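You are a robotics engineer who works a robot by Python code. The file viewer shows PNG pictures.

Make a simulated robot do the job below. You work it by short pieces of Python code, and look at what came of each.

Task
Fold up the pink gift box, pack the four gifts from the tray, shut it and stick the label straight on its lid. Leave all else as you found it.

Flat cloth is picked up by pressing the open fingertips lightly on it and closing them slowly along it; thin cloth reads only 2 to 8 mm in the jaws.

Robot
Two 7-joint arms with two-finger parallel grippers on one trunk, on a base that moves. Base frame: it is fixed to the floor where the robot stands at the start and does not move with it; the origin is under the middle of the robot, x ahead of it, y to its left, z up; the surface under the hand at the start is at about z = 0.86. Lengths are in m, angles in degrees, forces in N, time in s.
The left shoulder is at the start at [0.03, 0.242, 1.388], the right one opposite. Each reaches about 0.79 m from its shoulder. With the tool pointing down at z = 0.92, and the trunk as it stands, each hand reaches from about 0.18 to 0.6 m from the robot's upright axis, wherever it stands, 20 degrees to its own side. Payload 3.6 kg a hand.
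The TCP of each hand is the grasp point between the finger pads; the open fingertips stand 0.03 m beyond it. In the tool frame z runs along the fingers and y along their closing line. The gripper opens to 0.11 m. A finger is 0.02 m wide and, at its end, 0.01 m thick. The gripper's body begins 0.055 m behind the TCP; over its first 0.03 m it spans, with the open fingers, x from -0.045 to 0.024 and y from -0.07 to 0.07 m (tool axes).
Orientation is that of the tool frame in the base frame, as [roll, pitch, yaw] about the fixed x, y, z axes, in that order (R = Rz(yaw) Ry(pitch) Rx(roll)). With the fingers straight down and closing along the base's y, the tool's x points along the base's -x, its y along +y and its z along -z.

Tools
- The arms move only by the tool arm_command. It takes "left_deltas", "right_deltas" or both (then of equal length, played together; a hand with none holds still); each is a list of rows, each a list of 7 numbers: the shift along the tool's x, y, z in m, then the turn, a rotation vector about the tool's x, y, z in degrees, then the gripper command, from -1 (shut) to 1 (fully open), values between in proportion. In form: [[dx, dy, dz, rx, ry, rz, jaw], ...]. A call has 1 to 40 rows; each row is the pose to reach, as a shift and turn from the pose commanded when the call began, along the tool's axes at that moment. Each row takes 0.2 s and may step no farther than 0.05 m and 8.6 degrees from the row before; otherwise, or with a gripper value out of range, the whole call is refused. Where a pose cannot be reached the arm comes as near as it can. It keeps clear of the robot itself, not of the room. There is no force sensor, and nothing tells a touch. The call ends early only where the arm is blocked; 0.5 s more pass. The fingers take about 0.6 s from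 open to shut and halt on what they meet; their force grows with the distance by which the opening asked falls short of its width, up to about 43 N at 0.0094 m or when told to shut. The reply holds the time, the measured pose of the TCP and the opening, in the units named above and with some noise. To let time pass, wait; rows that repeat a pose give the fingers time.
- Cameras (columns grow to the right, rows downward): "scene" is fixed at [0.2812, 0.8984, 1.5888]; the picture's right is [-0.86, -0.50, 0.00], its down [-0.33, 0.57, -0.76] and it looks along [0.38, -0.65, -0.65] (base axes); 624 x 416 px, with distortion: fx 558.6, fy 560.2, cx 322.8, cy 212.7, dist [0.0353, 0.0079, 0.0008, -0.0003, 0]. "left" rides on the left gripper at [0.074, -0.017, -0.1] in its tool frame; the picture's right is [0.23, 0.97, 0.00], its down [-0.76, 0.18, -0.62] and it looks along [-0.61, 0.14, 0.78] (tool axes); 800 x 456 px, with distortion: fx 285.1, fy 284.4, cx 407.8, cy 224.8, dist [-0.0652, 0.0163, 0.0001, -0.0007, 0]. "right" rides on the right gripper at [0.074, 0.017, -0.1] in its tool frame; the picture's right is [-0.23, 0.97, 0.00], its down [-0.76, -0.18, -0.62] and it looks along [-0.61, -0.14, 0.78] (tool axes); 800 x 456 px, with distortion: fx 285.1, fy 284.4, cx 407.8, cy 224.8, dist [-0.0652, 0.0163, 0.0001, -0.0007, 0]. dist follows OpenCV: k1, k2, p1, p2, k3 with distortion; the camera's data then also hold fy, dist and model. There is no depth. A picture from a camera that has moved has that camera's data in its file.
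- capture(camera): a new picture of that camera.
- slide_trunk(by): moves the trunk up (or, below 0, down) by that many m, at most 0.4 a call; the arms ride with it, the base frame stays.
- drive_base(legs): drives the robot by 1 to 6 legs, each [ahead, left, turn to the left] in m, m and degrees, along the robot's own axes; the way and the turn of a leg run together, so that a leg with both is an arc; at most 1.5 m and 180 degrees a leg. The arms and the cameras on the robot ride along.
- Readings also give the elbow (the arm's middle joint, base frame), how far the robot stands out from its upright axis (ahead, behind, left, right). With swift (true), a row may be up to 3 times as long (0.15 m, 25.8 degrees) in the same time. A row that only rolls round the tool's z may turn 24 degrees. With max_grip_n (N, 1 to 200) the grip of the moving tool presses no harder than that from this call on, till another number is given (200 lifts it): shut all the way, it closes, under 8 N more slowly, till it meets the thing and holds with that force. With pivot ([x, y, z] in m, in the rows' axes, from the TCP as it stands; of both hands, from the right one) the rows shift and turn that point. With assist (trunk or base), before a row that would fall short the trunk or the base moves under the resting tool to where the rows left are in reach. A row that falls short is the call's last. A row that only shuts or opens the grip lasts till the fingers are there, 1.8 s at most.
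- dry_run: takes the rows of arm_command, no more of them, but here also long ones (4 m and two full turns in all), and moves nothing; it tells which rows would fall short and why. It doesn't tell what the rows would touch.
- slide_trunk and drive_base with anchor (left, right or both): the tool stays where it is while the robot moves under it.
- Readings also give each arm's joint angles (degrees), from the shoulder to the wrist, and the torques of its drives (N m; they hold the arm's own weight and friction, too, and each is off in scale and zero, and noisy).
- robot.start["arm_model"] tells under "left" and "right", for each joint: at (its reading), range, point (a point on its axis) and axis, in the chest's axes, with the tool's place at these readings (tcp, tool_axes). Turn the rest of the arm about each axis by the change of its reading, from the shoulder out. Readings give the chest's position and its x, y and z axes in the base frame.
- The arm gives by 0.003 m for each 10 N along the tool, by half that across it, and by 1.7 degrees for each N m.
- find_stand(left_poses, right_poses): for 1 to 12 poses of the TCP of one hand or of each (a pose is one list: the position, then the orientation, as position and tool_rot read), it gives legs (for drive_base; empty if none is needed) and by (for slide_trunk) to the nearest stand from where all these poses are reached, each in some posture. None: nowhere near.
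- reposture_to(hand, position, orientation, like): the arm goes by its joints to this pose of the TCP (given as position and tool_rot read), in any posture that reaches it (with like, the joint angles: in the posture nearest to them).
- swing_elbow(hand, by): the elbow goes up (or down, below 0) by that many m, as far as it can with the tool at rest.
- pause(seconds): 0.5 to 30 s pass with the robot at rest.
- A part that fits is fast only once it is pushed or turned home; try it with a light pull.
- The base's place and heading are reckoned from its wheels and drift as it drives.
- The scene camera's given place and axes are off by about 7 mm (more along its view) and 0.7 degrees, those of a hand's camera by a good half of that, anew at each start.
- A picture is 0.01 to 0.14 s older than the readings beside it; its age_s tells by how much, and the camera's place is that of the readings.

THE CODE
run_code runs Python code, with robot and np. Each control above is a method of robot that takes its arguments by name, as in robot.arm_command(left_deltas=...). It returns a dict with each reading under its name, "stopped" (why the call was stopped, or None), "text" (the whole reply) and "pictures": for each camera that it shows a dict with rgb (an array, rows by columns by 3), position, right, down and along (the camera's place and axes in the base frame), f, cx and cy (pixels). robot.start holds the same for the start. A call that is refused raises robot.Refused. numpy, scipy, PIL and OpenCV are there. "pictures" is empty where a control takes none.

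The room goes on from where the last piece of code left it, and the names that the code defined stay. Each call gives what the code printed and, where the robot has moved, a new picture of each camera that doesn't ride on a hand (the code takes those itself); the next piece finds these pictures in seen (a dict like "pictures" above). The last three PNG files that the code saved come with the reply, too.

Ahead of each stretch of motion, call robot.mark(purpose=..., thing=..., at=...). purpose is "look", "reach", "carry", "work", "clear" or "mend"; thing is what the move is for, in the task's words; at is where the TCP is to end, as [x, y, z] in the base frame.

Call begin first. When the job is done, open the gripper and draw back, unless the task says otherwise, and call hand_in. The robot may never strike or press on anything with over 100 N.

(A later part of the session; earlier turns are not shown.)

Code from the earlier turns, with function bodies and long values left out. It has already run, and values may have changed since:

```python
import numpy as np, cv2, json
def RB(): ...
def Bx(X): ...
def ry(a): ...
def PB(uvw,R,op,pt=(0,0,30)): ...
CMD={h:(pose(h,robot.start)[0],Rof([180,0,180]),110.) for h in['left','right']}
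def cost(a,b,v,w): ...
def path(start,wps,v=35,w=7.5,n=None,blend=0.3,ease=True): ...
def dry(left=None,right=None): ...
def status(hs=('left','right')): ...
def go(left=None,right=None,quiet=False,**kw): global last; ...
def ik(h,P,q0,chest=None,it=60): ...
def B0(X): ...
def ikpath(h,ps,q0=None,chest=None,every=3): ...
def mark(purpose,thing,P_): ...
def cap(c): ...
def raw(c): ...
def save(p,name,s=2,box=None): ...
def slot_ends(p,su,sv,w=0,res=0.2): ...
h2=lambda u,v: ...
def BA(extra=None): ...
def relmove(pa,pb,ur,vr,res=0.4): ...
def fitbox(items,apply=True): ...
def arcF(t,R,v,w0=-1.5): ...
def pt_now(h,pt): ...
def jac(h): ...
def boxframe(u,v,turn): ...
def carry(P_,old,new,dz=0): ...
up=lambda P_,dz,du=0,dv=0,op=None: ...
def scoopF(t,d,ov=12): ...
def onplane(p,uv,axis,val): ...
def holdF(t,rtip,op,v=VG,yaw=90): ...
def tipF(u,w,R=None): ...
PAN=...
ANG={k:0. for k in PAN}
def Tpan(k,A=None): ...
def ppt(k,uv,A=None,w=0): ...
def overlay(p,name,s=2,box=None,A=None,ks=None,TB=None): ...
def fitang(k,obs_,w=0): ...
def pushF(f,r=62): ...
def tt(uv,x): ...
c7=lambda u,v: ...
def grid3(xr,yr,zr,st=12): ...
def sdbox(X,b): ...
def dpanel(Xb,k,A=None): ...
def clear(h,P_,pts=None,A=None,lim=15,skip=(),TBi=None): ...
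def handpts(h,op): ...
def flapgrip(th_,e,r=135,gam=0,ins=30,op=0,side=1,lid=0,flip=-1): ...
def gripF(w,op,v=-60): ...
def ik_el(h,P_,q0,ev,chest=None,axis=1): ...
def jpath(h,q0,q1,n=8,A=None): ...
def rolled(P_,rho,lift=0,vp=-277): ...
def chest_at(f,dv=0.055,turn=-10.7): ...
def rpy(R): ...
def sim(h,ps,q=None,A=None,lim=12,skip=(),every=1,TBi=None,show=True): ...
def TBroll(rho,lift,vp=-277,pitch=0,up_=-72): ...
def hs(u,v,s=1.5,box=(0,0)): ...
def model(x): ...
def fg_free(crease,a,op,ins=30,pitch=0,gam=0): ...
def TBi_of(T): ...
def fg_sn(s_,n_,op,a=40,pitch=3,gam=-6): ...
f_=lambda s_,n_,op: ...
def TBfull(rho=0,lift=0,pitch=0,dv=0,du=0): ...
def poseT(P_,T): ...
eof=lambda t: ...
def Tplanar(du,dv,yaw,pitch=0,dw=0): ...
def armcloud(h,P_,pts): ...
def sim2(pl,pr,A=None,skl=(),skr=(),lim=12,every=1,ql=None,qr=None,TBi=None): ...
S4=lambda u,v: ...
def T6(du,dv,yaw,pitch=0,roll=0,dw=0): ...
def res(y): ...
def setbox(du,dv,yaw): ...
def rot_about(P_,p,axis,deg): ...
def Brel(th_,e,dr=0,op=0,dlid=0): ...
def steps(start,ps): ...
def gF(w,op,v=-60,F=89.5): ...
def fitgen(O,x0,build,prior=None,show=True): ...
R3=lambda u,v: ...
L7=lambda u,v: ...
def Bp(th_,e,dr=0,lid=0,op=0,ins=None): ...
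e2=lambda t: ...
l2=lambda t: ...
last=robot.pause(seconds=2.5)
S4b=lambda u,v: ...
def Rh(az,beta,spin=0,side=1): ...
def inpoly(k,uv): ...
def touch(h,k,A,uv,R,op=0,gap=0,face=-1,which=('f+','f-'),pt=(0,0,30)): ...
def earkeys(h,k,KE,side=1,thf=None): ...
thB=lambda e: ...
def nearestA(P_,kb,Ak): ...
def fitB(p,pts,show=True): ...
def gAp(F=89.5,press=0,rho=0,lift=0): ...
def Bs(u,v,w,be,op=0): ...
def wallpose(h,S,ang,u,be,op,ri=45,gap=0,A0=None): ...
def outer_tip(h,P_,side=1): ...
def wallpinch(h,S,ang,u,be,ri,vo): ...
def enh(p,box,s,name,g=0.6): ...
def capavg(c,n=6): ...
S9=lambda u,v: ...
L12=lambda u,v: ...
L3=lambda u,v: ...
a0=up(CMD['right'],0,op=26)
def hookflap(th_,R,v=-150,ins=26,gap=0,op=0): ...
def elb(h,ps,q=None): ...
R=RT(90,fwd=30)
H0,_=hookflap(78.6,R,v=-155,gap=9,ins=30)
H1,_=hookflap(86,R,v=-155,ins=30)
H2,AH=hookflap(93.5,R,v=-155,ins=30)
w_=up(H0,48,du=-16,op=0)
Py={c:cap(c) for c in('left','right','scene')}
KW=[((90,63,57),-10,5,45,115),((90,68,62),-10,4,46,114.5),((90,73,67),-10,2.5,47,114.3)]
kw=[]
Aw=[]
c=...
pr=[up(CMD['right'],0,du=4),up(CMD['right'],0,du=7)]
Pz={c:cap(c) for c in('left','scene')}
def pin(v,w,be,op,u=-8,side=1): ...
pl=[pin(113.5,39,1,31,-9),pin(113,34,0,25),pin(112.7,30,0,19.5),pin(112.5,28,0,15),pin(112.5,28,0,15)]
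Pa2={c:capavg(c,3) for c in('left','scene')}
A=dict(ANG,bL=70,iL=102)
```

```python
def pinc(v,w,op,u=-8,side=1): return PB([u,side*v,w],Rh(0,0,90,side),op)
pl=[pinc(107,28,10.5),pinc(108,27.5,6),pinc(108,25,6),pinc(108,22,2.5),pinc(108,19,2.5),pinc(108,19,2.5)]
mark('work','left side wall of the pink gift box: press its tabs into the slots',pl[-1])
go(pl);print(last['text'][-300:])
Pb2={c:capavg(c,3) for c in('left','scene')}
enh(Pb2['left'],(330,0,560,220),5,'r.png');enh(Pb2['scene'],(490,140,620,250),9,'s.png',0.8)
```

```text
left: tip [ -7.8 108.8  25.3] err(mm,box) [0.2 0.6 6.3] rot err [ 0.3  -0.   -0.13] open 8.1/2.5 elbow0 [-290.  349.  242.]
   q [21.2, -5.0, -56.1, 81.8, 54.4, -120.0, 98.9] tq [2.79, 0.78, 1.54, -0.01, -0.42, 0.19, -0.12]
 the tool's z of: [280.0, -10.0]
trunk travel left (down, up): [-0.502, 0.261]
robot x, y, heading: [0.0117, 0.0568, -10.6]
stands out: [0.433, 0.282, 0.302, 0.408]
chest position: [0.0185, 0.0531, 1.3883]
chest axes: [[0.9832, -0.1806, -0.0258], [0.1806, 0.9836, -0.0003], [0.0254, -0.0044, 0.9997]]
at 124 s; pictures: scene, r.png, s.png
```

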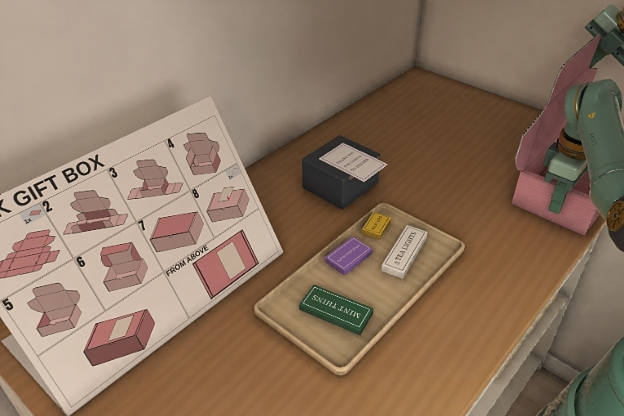

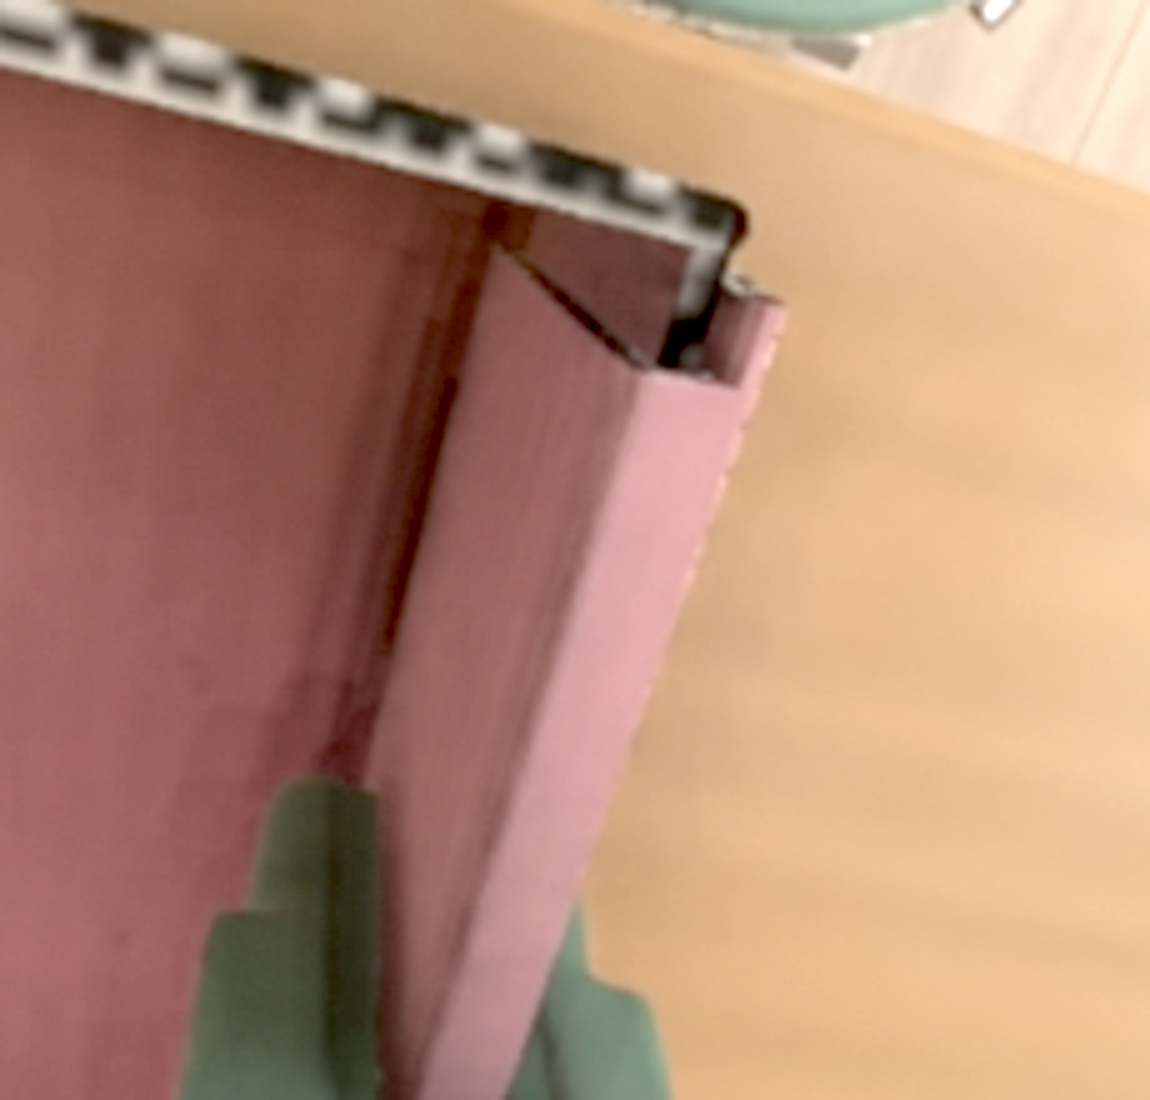

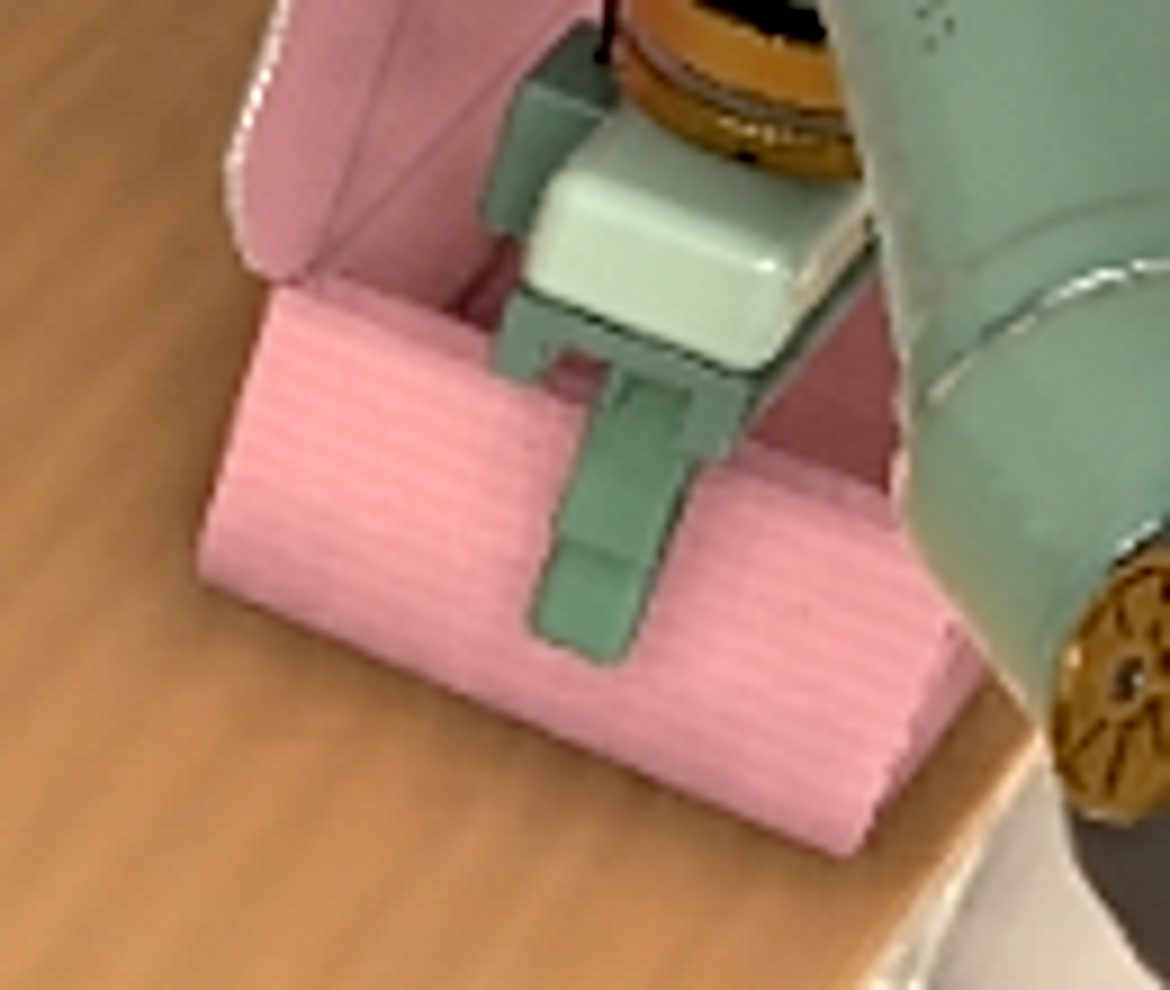

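```python
print([k for k in last.keys()]);print(last['text'][:200])
L5=lambda u,v:hs(u,v,5,(330,0))
def fitwall(p,pts,S='L',x0=(0,-2,0,90,75,105,88)):
    O=[(p,k,uv,px) for k,uv,px in pts]
    return fitgen(O,list(x0),lambda x:(dict(ANG,**{'o'+S:x[3],'b'+S:x[4],'i'+S:x[5],'F':x[6]}),T6(*x[:3])),lambda x:[2*x[2],0.5*(x[3]-90),0.5*(x[3]+x[4]+x[5]-270)])
x=fitwall(Pb2['left'],[('oL',(-72.7,191.6,-2),L5(787,308)),('bL',(-68.8,198.4,-2),L5(643,368)),('F',(-148.8,110.8,-2),L5(745,215)),('iL',(-65.5,273.5,-2),L5(497,247))])
A=dict(ANG,oL=x[3],bL=x[4],iL=x[5],F=x[6]);T=T6(*x[:3])
overlay(Pb2['left'],'l.png',5,(330,0,560,220),A=A,TB=T,ks=['base','F','oL','bL','iL'])
enh(Pb2['left'],(390,30,470,150),9,'r.png',0.45)
```

```text
['stopped', 'text', 'time_s', 'left_position', 'left_tool_rot', 'left_opening', 'left_joint angles', 'left_joint torques', 'left_elbow', 'right_position', 'right_tool_rot', 'right_opening', 'right_joint angles', 'right_joint torques', 'right_elbow', "left joints allow a turn about the tool's z of", 'trunk travel left (down, up)', 'robot x, y, heading', 'stands out', 'chest position', 'chest axes', 'pictures']
time_s: 124.3
left_position: [0.3089, -0.0479, 0.9186]
left_tool_rot: [179.7, 0.0, 170.6]
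left_opening: 0.0081
left_joint angles: [21.2, -5.0, -56.1, 81.8, 54.4, -120.0, 98.9]
left_joint torques: [2.7
[ -1.   -2.9  -0.   90.5  62.2 118.9  88.6] res [ 0.2 -0.3 -0.1  0.4 -0.  -0.  -0.1 -0.2 -0.1  0.3  0.8]
at 124 s; pictures: l.png, r.png
```

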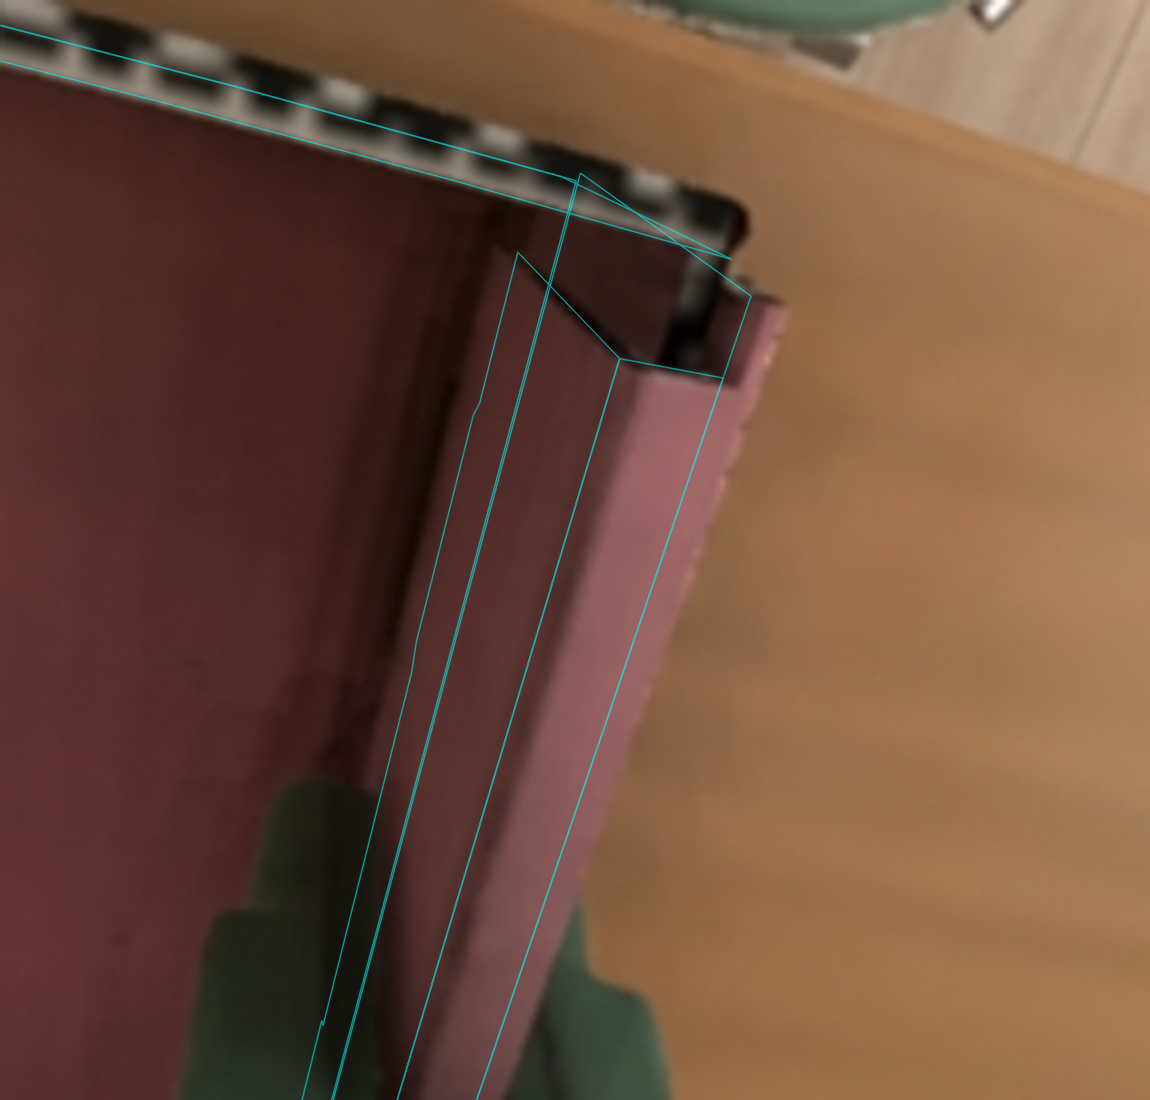

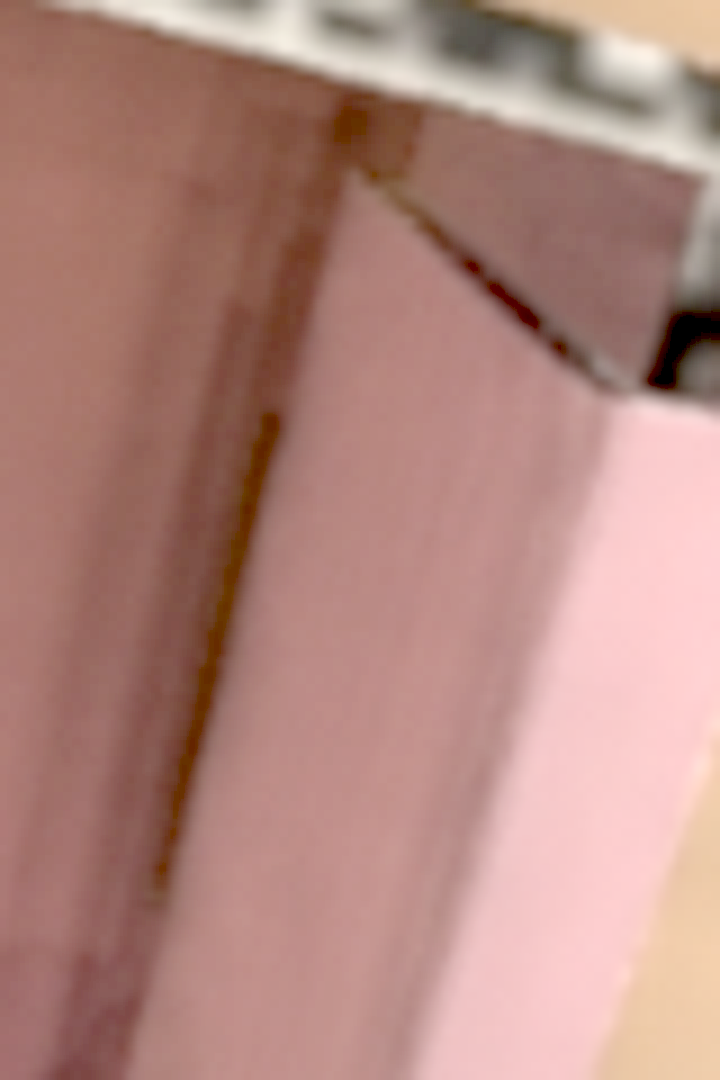

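```python
def tipd(tau,h,op,u=-8,v=108.3,side=1): return PB([u,side*v,h],RB()@ry(-tau)@RB().T@Rh(0,0,90,side),op)
pl=[tipd(0,24.5,8.4),tipd(4,23.5,8.4),tipd(10,21.5,8.4),tipd(16,19,8.4),tipd(21,16,8.4),tipd(22,12,8.4),tipd(22,8,8.4),tipd(22,5,8.4),tipd(22,5,8.4)]
for P_ in pl[3:]: print(Bx(P_[0]+P_[1]@np.array([24,0,-55])/1000).round(1),end=' ')
print()
ANG.update(oL=90.3,bL=62,iL=118,F=88.6)
sim2(pl,None,ANG,skl=[(a_,b) for a_ in('f+','f-') for b in('oL','bL','iL','eFL','eBL')],skr=[(a_,b) for a_ in('f+','f-','body') for b in PAN],lim=12)
print(dry(pl))
```

```text
[-54.5 108.3  94.1] [-60.9 108.3  86.8] [-62.1 108.3  81.8] [-62.1 108.3  77.8] [-62.1 108.3  74.8] [-62.1 108.3  74.8] 
 0 |L [ -8 108  24] e0 dq1 m18j2 el351 {} |R [ 101 -155  173] e0 dq1 m17j5 el-99 {} hh159
 1 |L [ -8 108  23] e0 dq4 m20j2 el357 {} |R [ 101 -155  173] e0 dq0 m17j5 el-99 {} hh158
 2 |L [ -8 108  21] e0 dq7 m21j2 el367 {} |R [ 101 -155  173] e0 dq0 m17j5 el-99 {} hh155
 3 |L [ -8 108  19] e0 dq7 m23j2 el375 {'body:bL': 10} |R [ 101 -155  173] e0 dq0 m17j5 el-99 {} hh149
 4 |L [ -8 108  16] e0 dq6 m24j2 el380 {'body:oL': 8, 'body:bL': 3, 'body:iL': 5} |R [ 101 -155  173] e0 dq0 m17j5 el-99 {} hh144
 5 |L [ -8 108  12] e0 dq2 m24j2 el382 {'f+:table': 10, 'f+:base': 8, 'f-:table': 10, 'f-:base': 8, 'body:eFL': 8, 'body:oL': 4, 'body:bL': 0, 'body:iL': 2} |R [ 101 -155  173] e0 dq0 m17j5 el-99 {} hh143
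 6 |L [ -8 108   8] e0 dq1 m24j2 el382 {'f+:table': 6, 'f+:base': 4, 'f-:table': 6, 'f-:base': 4, 'body:F': 12, 'body:eFL': 4, 'body:oL': 3, 'body:bL': 0, 'body:iL': 2} |R [ 101 -155  173] e0 dq0 m17j5 el-99 {} hh143
 7 |L [ -8 108   5] e0 dq1 m24j2 el381 {'f+:table': 3, 'f+:base': 1, 'f-:table': 3, 'f-:base': 1, 'body:F': 10, 'body:eFL': 3, 'body:oL': 3, 'body:bL': 0, 'body:iL': 2} |R [ 101 -155  173] e0 dq0 m17j5 el-99 {} hh144
 8 |L [ -8 108   5] e0 dq0 m24j2 el381 {'f+:table': 3, 'f+:base': 1, 'f-:table': 3, 'f-:base': 1, 'body:F': 10, 'body:eFL': 3, 'body:oL': 3, 'body:bL': 0, 'body:iL': 2} |R [ 101 -155  173] e0 dq0 m17j5 el-99 {} hh144
every row is in reach
at 124 s; pictures: scene
```

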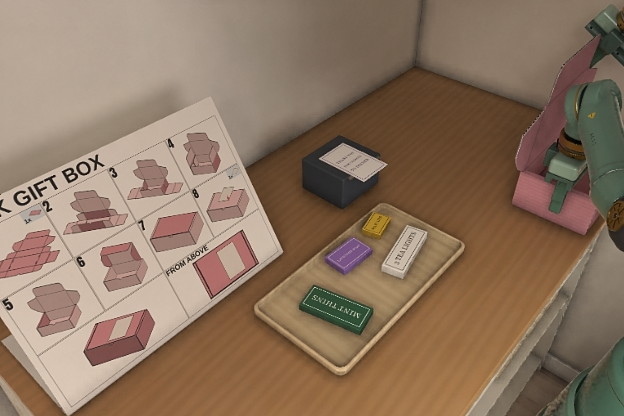

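```python
pl=[tipd(0,24.5,8.4),tipd(4,23.5,8.4,-7.5),tipd(10,21.5,8.4,-7),tipd(16,19,8.4,-6),tipd(21,16,8.4,-5),tipd(22,12,8.4,-5),tipd(22,8,8.4,-5),tipd(22,5,8.4,-5),tipd(22,5,8.4,-5)]
mark('work','left side wall of the pink gift box: press its top down until the tabs drop',pl[-1])
go(pl);print('palm corner',pt_now('left',(24,0,-55)))
Pc2={c:capavg(c,3) for c in('left','scene')}
overlay(Pc2['left'],'l.png',1.5,A=dict(ANG,bL=90,iL=90),TB=T6(-1,-2.5,0));enh(Pc2['left'],(300,100,560,300),4,'r.png');enh(Pc2['scene'],(490,140,620,250),9,'s.png',0.8)
```

```text
left: tip [ -6.4 109.    8.4] err(mm,box) [-1.2  0.5  3.5] rot err [0.46 0.4  0.06] open 9.6/8.4 elbow0 [-307.  384.  230.]
   q [19.1, 1.5, -71.5, 88.0, 29.0, -104.2, 105.4] tq [2.01, -2.63, 1.78, 1.28, 0.62, 0.57, -0.37]
palm corner [-60.  108.4  78.6]
at 126 s; pictures: scene, l.png, r.png, s.png
```

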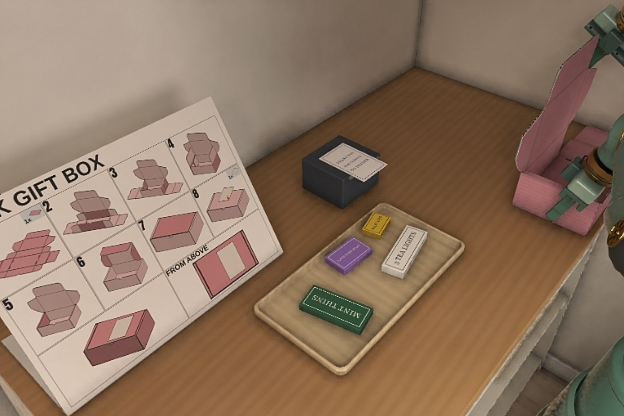

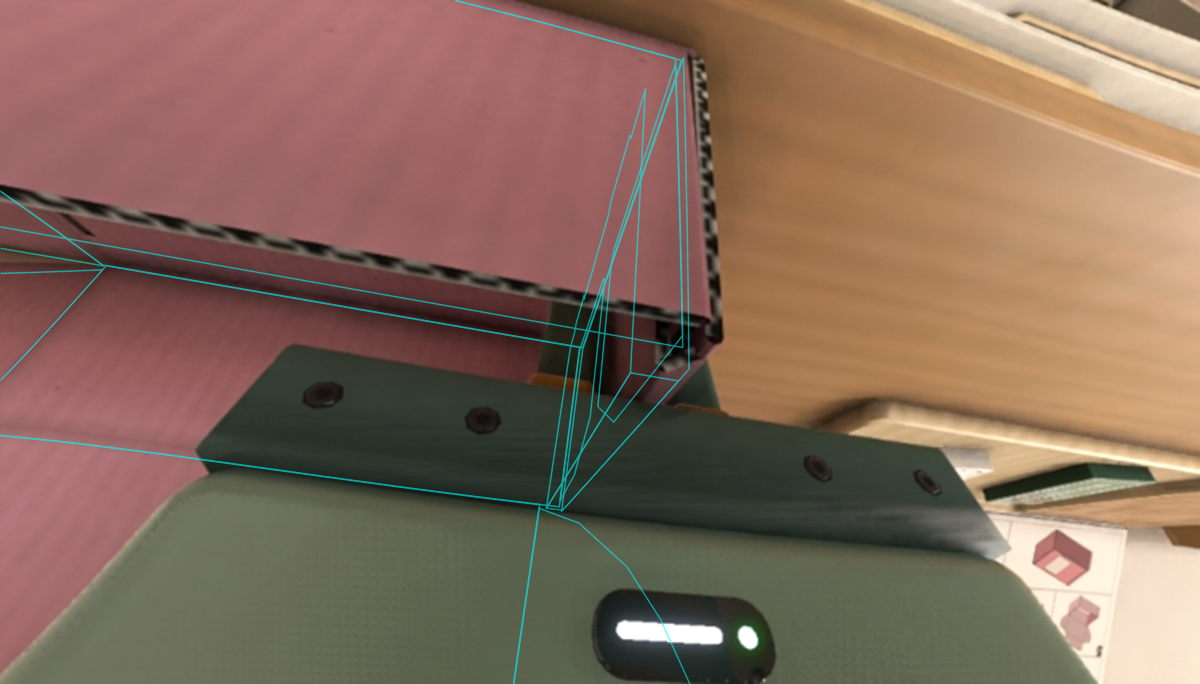

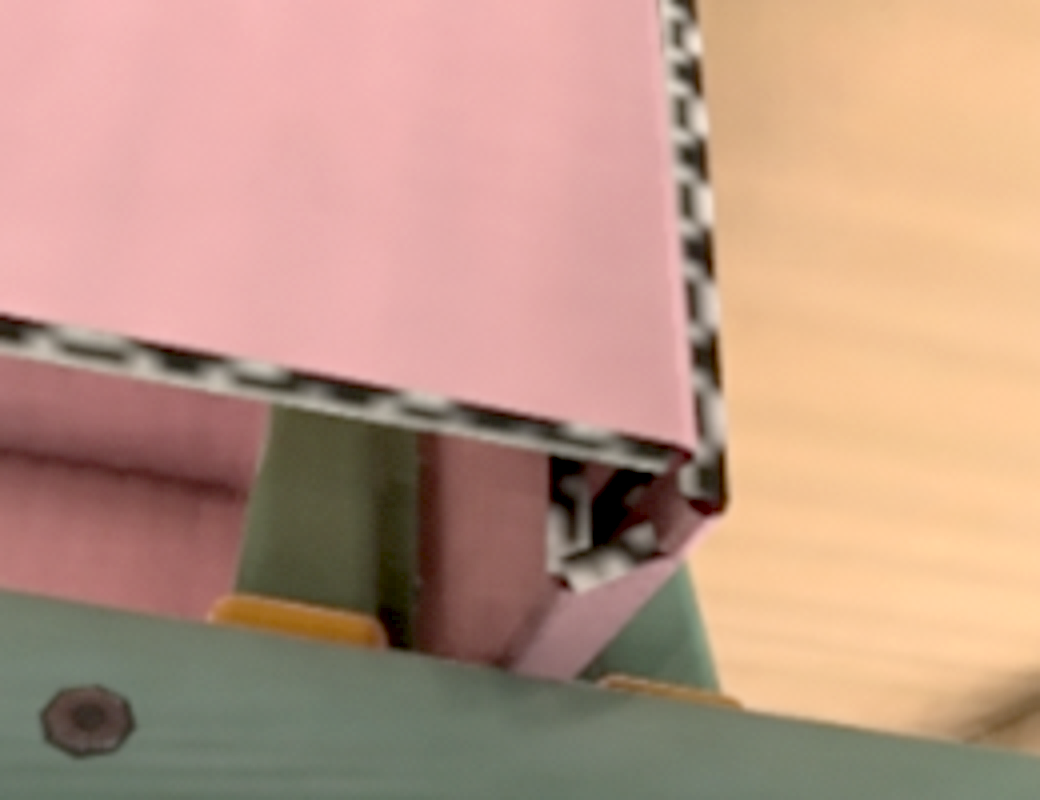

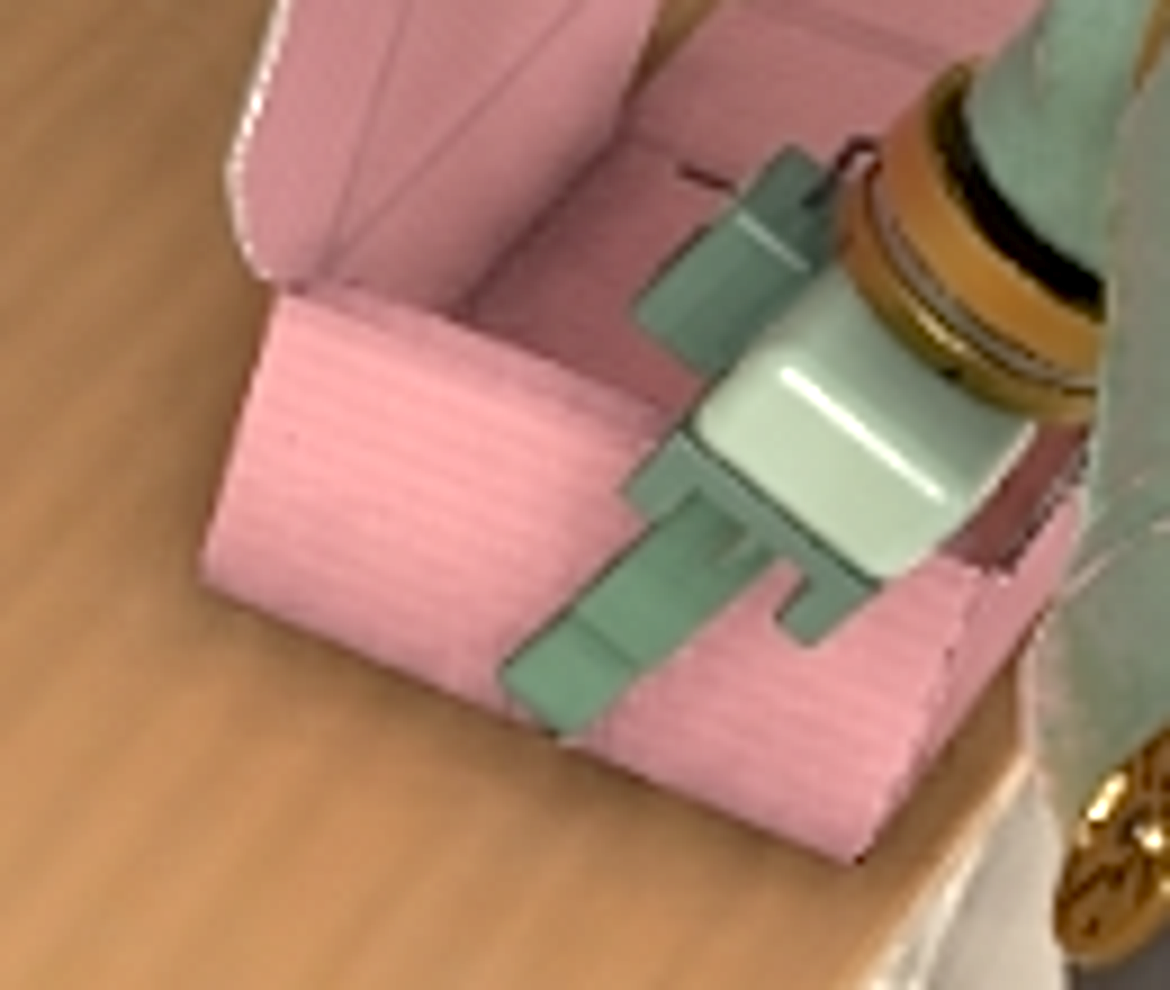

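```python
p=Pc2['left'];L4=lambda u,v:hs(u,v,4,(300,100))
print('cam',Bx(p['position']).round(1))
print('F bottom-left outer',onplane(p,np.array([hs(690,49)]),2,-1))
print('outer wall bottom front outer',onplane(p,np.array([hs(704,57)]),2,-1))
for uu in(-77,-75,-73):
    print(uu,'oL top',onplane(p,np.array([L4(725,512)]),0,uu),'bridge top inner',onplane(p,np.array([L4(570,592)]),0,uu+3.9),'bridge top outer',onplane(p,np.array([L4(668,555)]),0,uu+3.9),'inner top',onplane(p,np.array([L4(548,575)]),0,uu+3.9))
print('palm edge ray',onplane(p,np.array([L4(540,675)]),0,-60),onplane(p,np.array([L4(540,675)]),0,-56))
enh(p,(410,190,500,285),11,'r.png',0.7)
```

```text
cam [-120.3   91.1  104. ]
F bottom-left outer [[-75.3 111.1  -1. ]]
outer wall bottom front outer [[-74.5 114.8  -1. ]]
-77 oL top [[-77.  112.8  76.2]] bridge top inner [[-73.1 106.4  79.8]] bridge top outer [[-73.1 111.5  76.9]] inner top [[-73.1 105.3  79.1]]
-75 oL top [[-75.  113.8  75. ]] bridge top inner [[-71.1 107.   78.8]] bridge top outer [[-71.1 112.4  75.7]] inner top [[-71.1 105.9  78.1]]
-73 oL top [[-73.  114.8  73.7]] bridge top inner [[-69.1 107.7  77.8]] bridge top outer [[-69.1 113.2  74.6]] inner top [[-69.1 106.5  77. ]]
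palm edge ray [[-60.  108.9  78.8]] [[-56.  110.1  77.2]]
at 126 s; pictures: r.png
```

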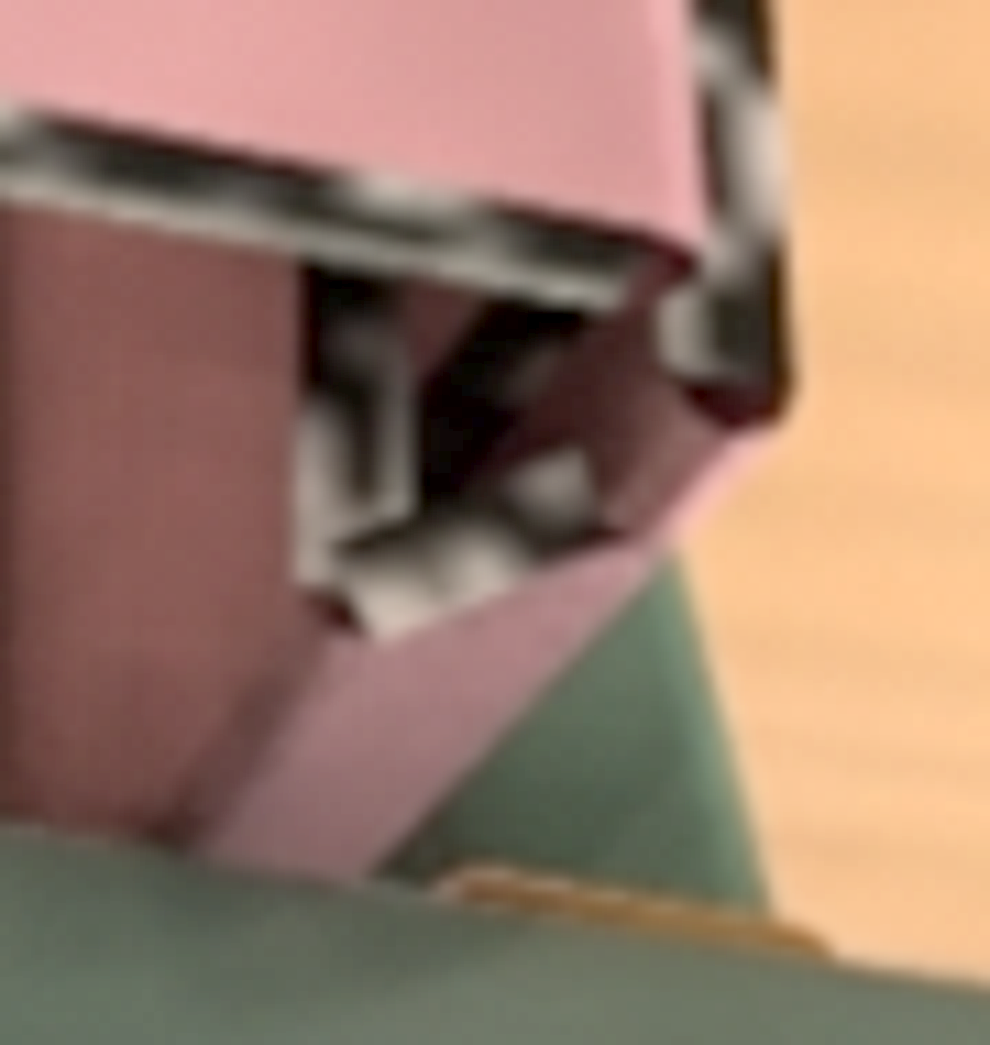

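```python
pl=[tipd(22.5,2,8.4,-5),tipd(22.5,-0.5,8.4,-5),tipd(22.5,-0.5,8.4,-5),tipd(22.5,-0.5,8.4,-5)]
mark('work','left side wall of the pink gift box: press its top down until the tabs drop',pl[-1])
go(pl);print('palm corner',pt_now('left',(24,0,-55)),'tip corner',pt_now('left',(10,0,30)))
Pd2={c:capavg(c,3) for c in('left',)}
enh(Pd2['left'],(410,190,500,285),11,'r.png',0.7)
```

```text
left: tip [ -5.1 109.1   6.8] err(mm,box) [0.4 0.6 7.5] rot err [0.28 1.1  0.18] open 9.5/8.4 elbow0 [-307.  379.  230.]
   q [19.1, 1.4, -71.5, 87.3, 28.8, -103.3, 105.2] tq [-0.2, -0.94, 0.27, -0.19, 1.03, 0.9, -0.15]
palm corner [-58.5 108.6  77.2] tip corner [-14.4 109.1   3.1]
at 127 s; pictures: scene, r.png
```

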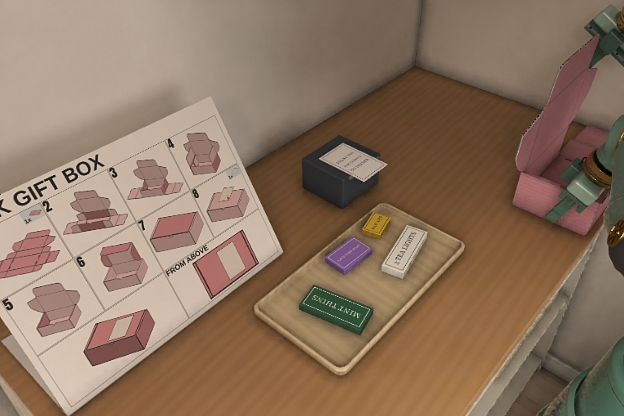

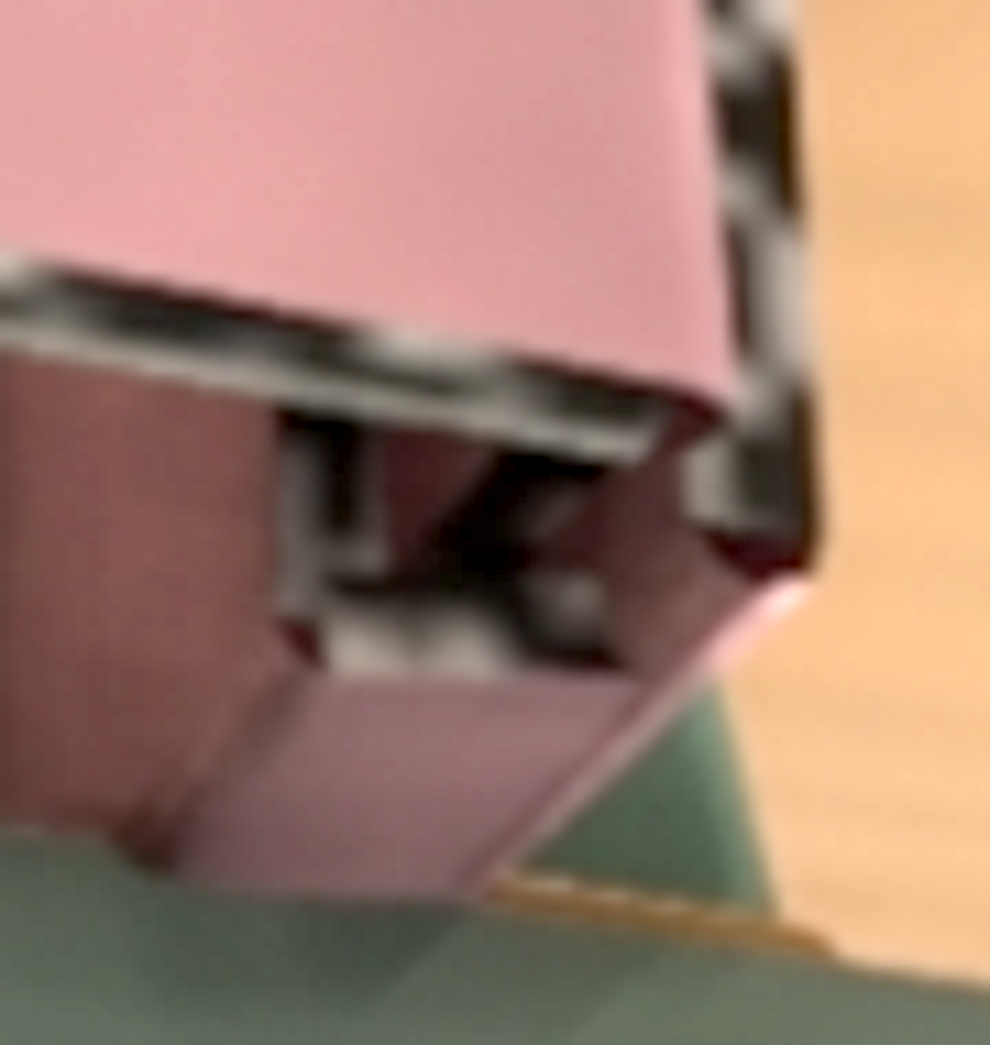

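```python
pl=[tipd(23,-3.5,8.4,-5.5)]*3
mark('work','left side wall of the pink gift box: press its top down until the tabs drop',pl[-1])
go(pl);print('palm corner',pt_now('left',(24,0,-55)),'tip corner',pt_now('left',(10,0,30)))
Pe2={c:capavg(c,3) for c in('left',)}
enh(Pe2['left'],(410,190,500,285),11,'r.png',0.7)
```

```text
left: tip [ -4.9 109.    6.5] err(mm,box) [ 1.3  0.5 10.3] rot err [0.37 1.4  0.02] open 9.4/8.4 elbow0 [-307.  379.  230.]
   q [19.1, 1.3, -71.6, 87.2, 28.5, -103.2, 105.2] tq [-2.06, 0.66, -0.94, -2.28, 1.56, 1.15, -0.26]
palm corner [-58.5 108.5  76.7] tip corner [-14.2 109.    2.8]
at 128 s; pictures: scene, r.png
```

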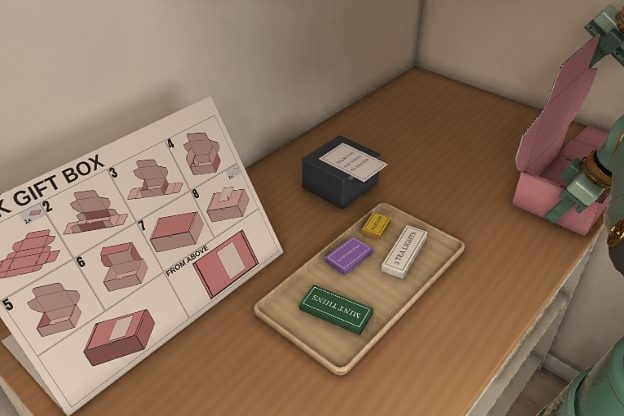

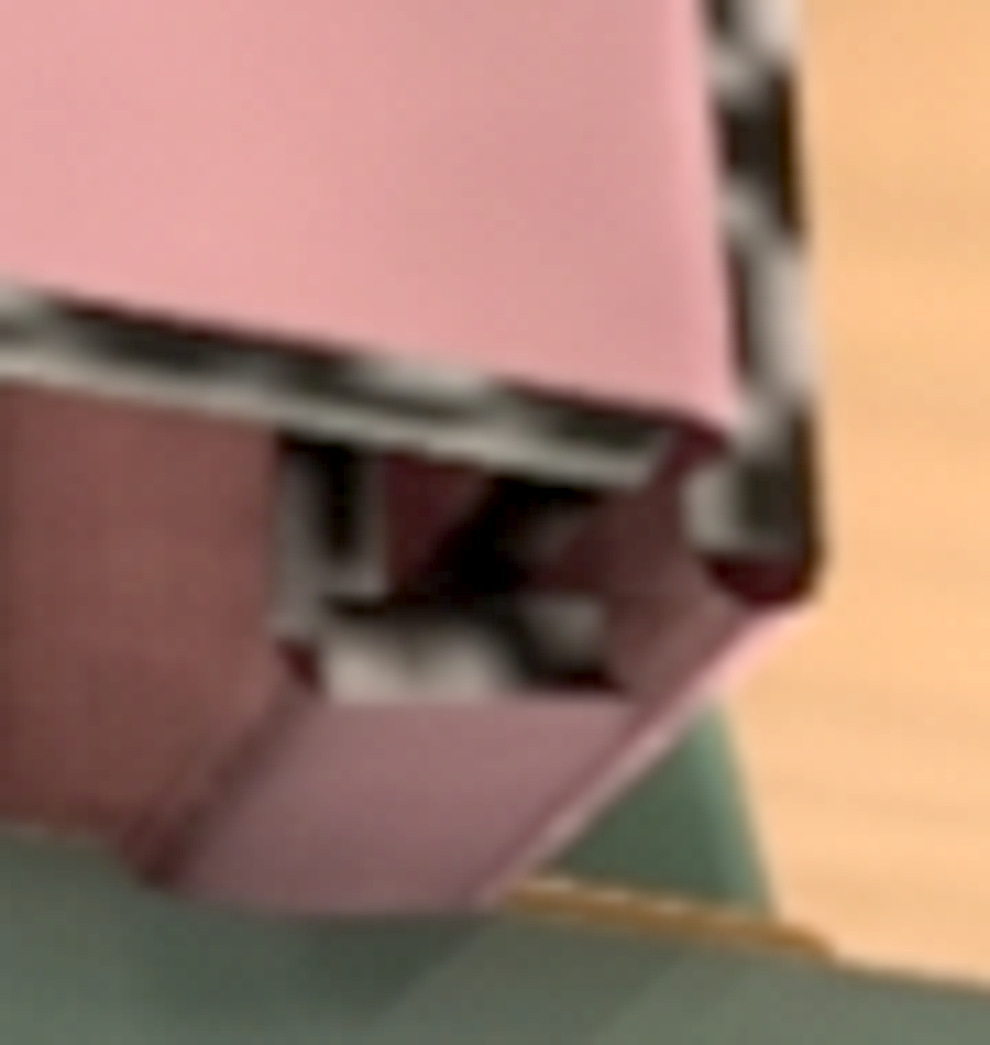

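```python
pl=[tipd(22.5,4,8.4,-5),tipd(22,11,8.4,-5),tipd(19,17,20,-5,107),tipd(12,22,20,-4,107),tipd(5,25,20,-2,107),tipd(0,27,20,0,107)]
mark('clear','left side wall of the pink gift box: check that it holds',pl[-1])
go(pl)
Pf2={c:capavg(c,3) for c in('left','right','scene')}
ANG.update(oL=90,bL=82,iL=98)
overlay(Pf2['left'],'l.png',1.5);enh(Pf2['left'],(330,0,560,220),5,'r.png');overlay(Pf2['scene'],'s.png',4,(420,20,624,290))
```

```text
left: tip [ -1.7 108.4  24.5] err(mm,box) [-1.5  1.  -2.5] rot err [ 0.8   0.3  -0.03] open 19.5/20.0 elbow0 [-287.  347.  242.]
   q [22.1, -5.5, -55.8, 80.1, 54.7, -119.7, 98.2] tq [7.93, -6.02, 2.9, 4.6, 0.02, -0.04, -0.14]
at 129 s; pictures: scene, l.png, r.png, s.png
```

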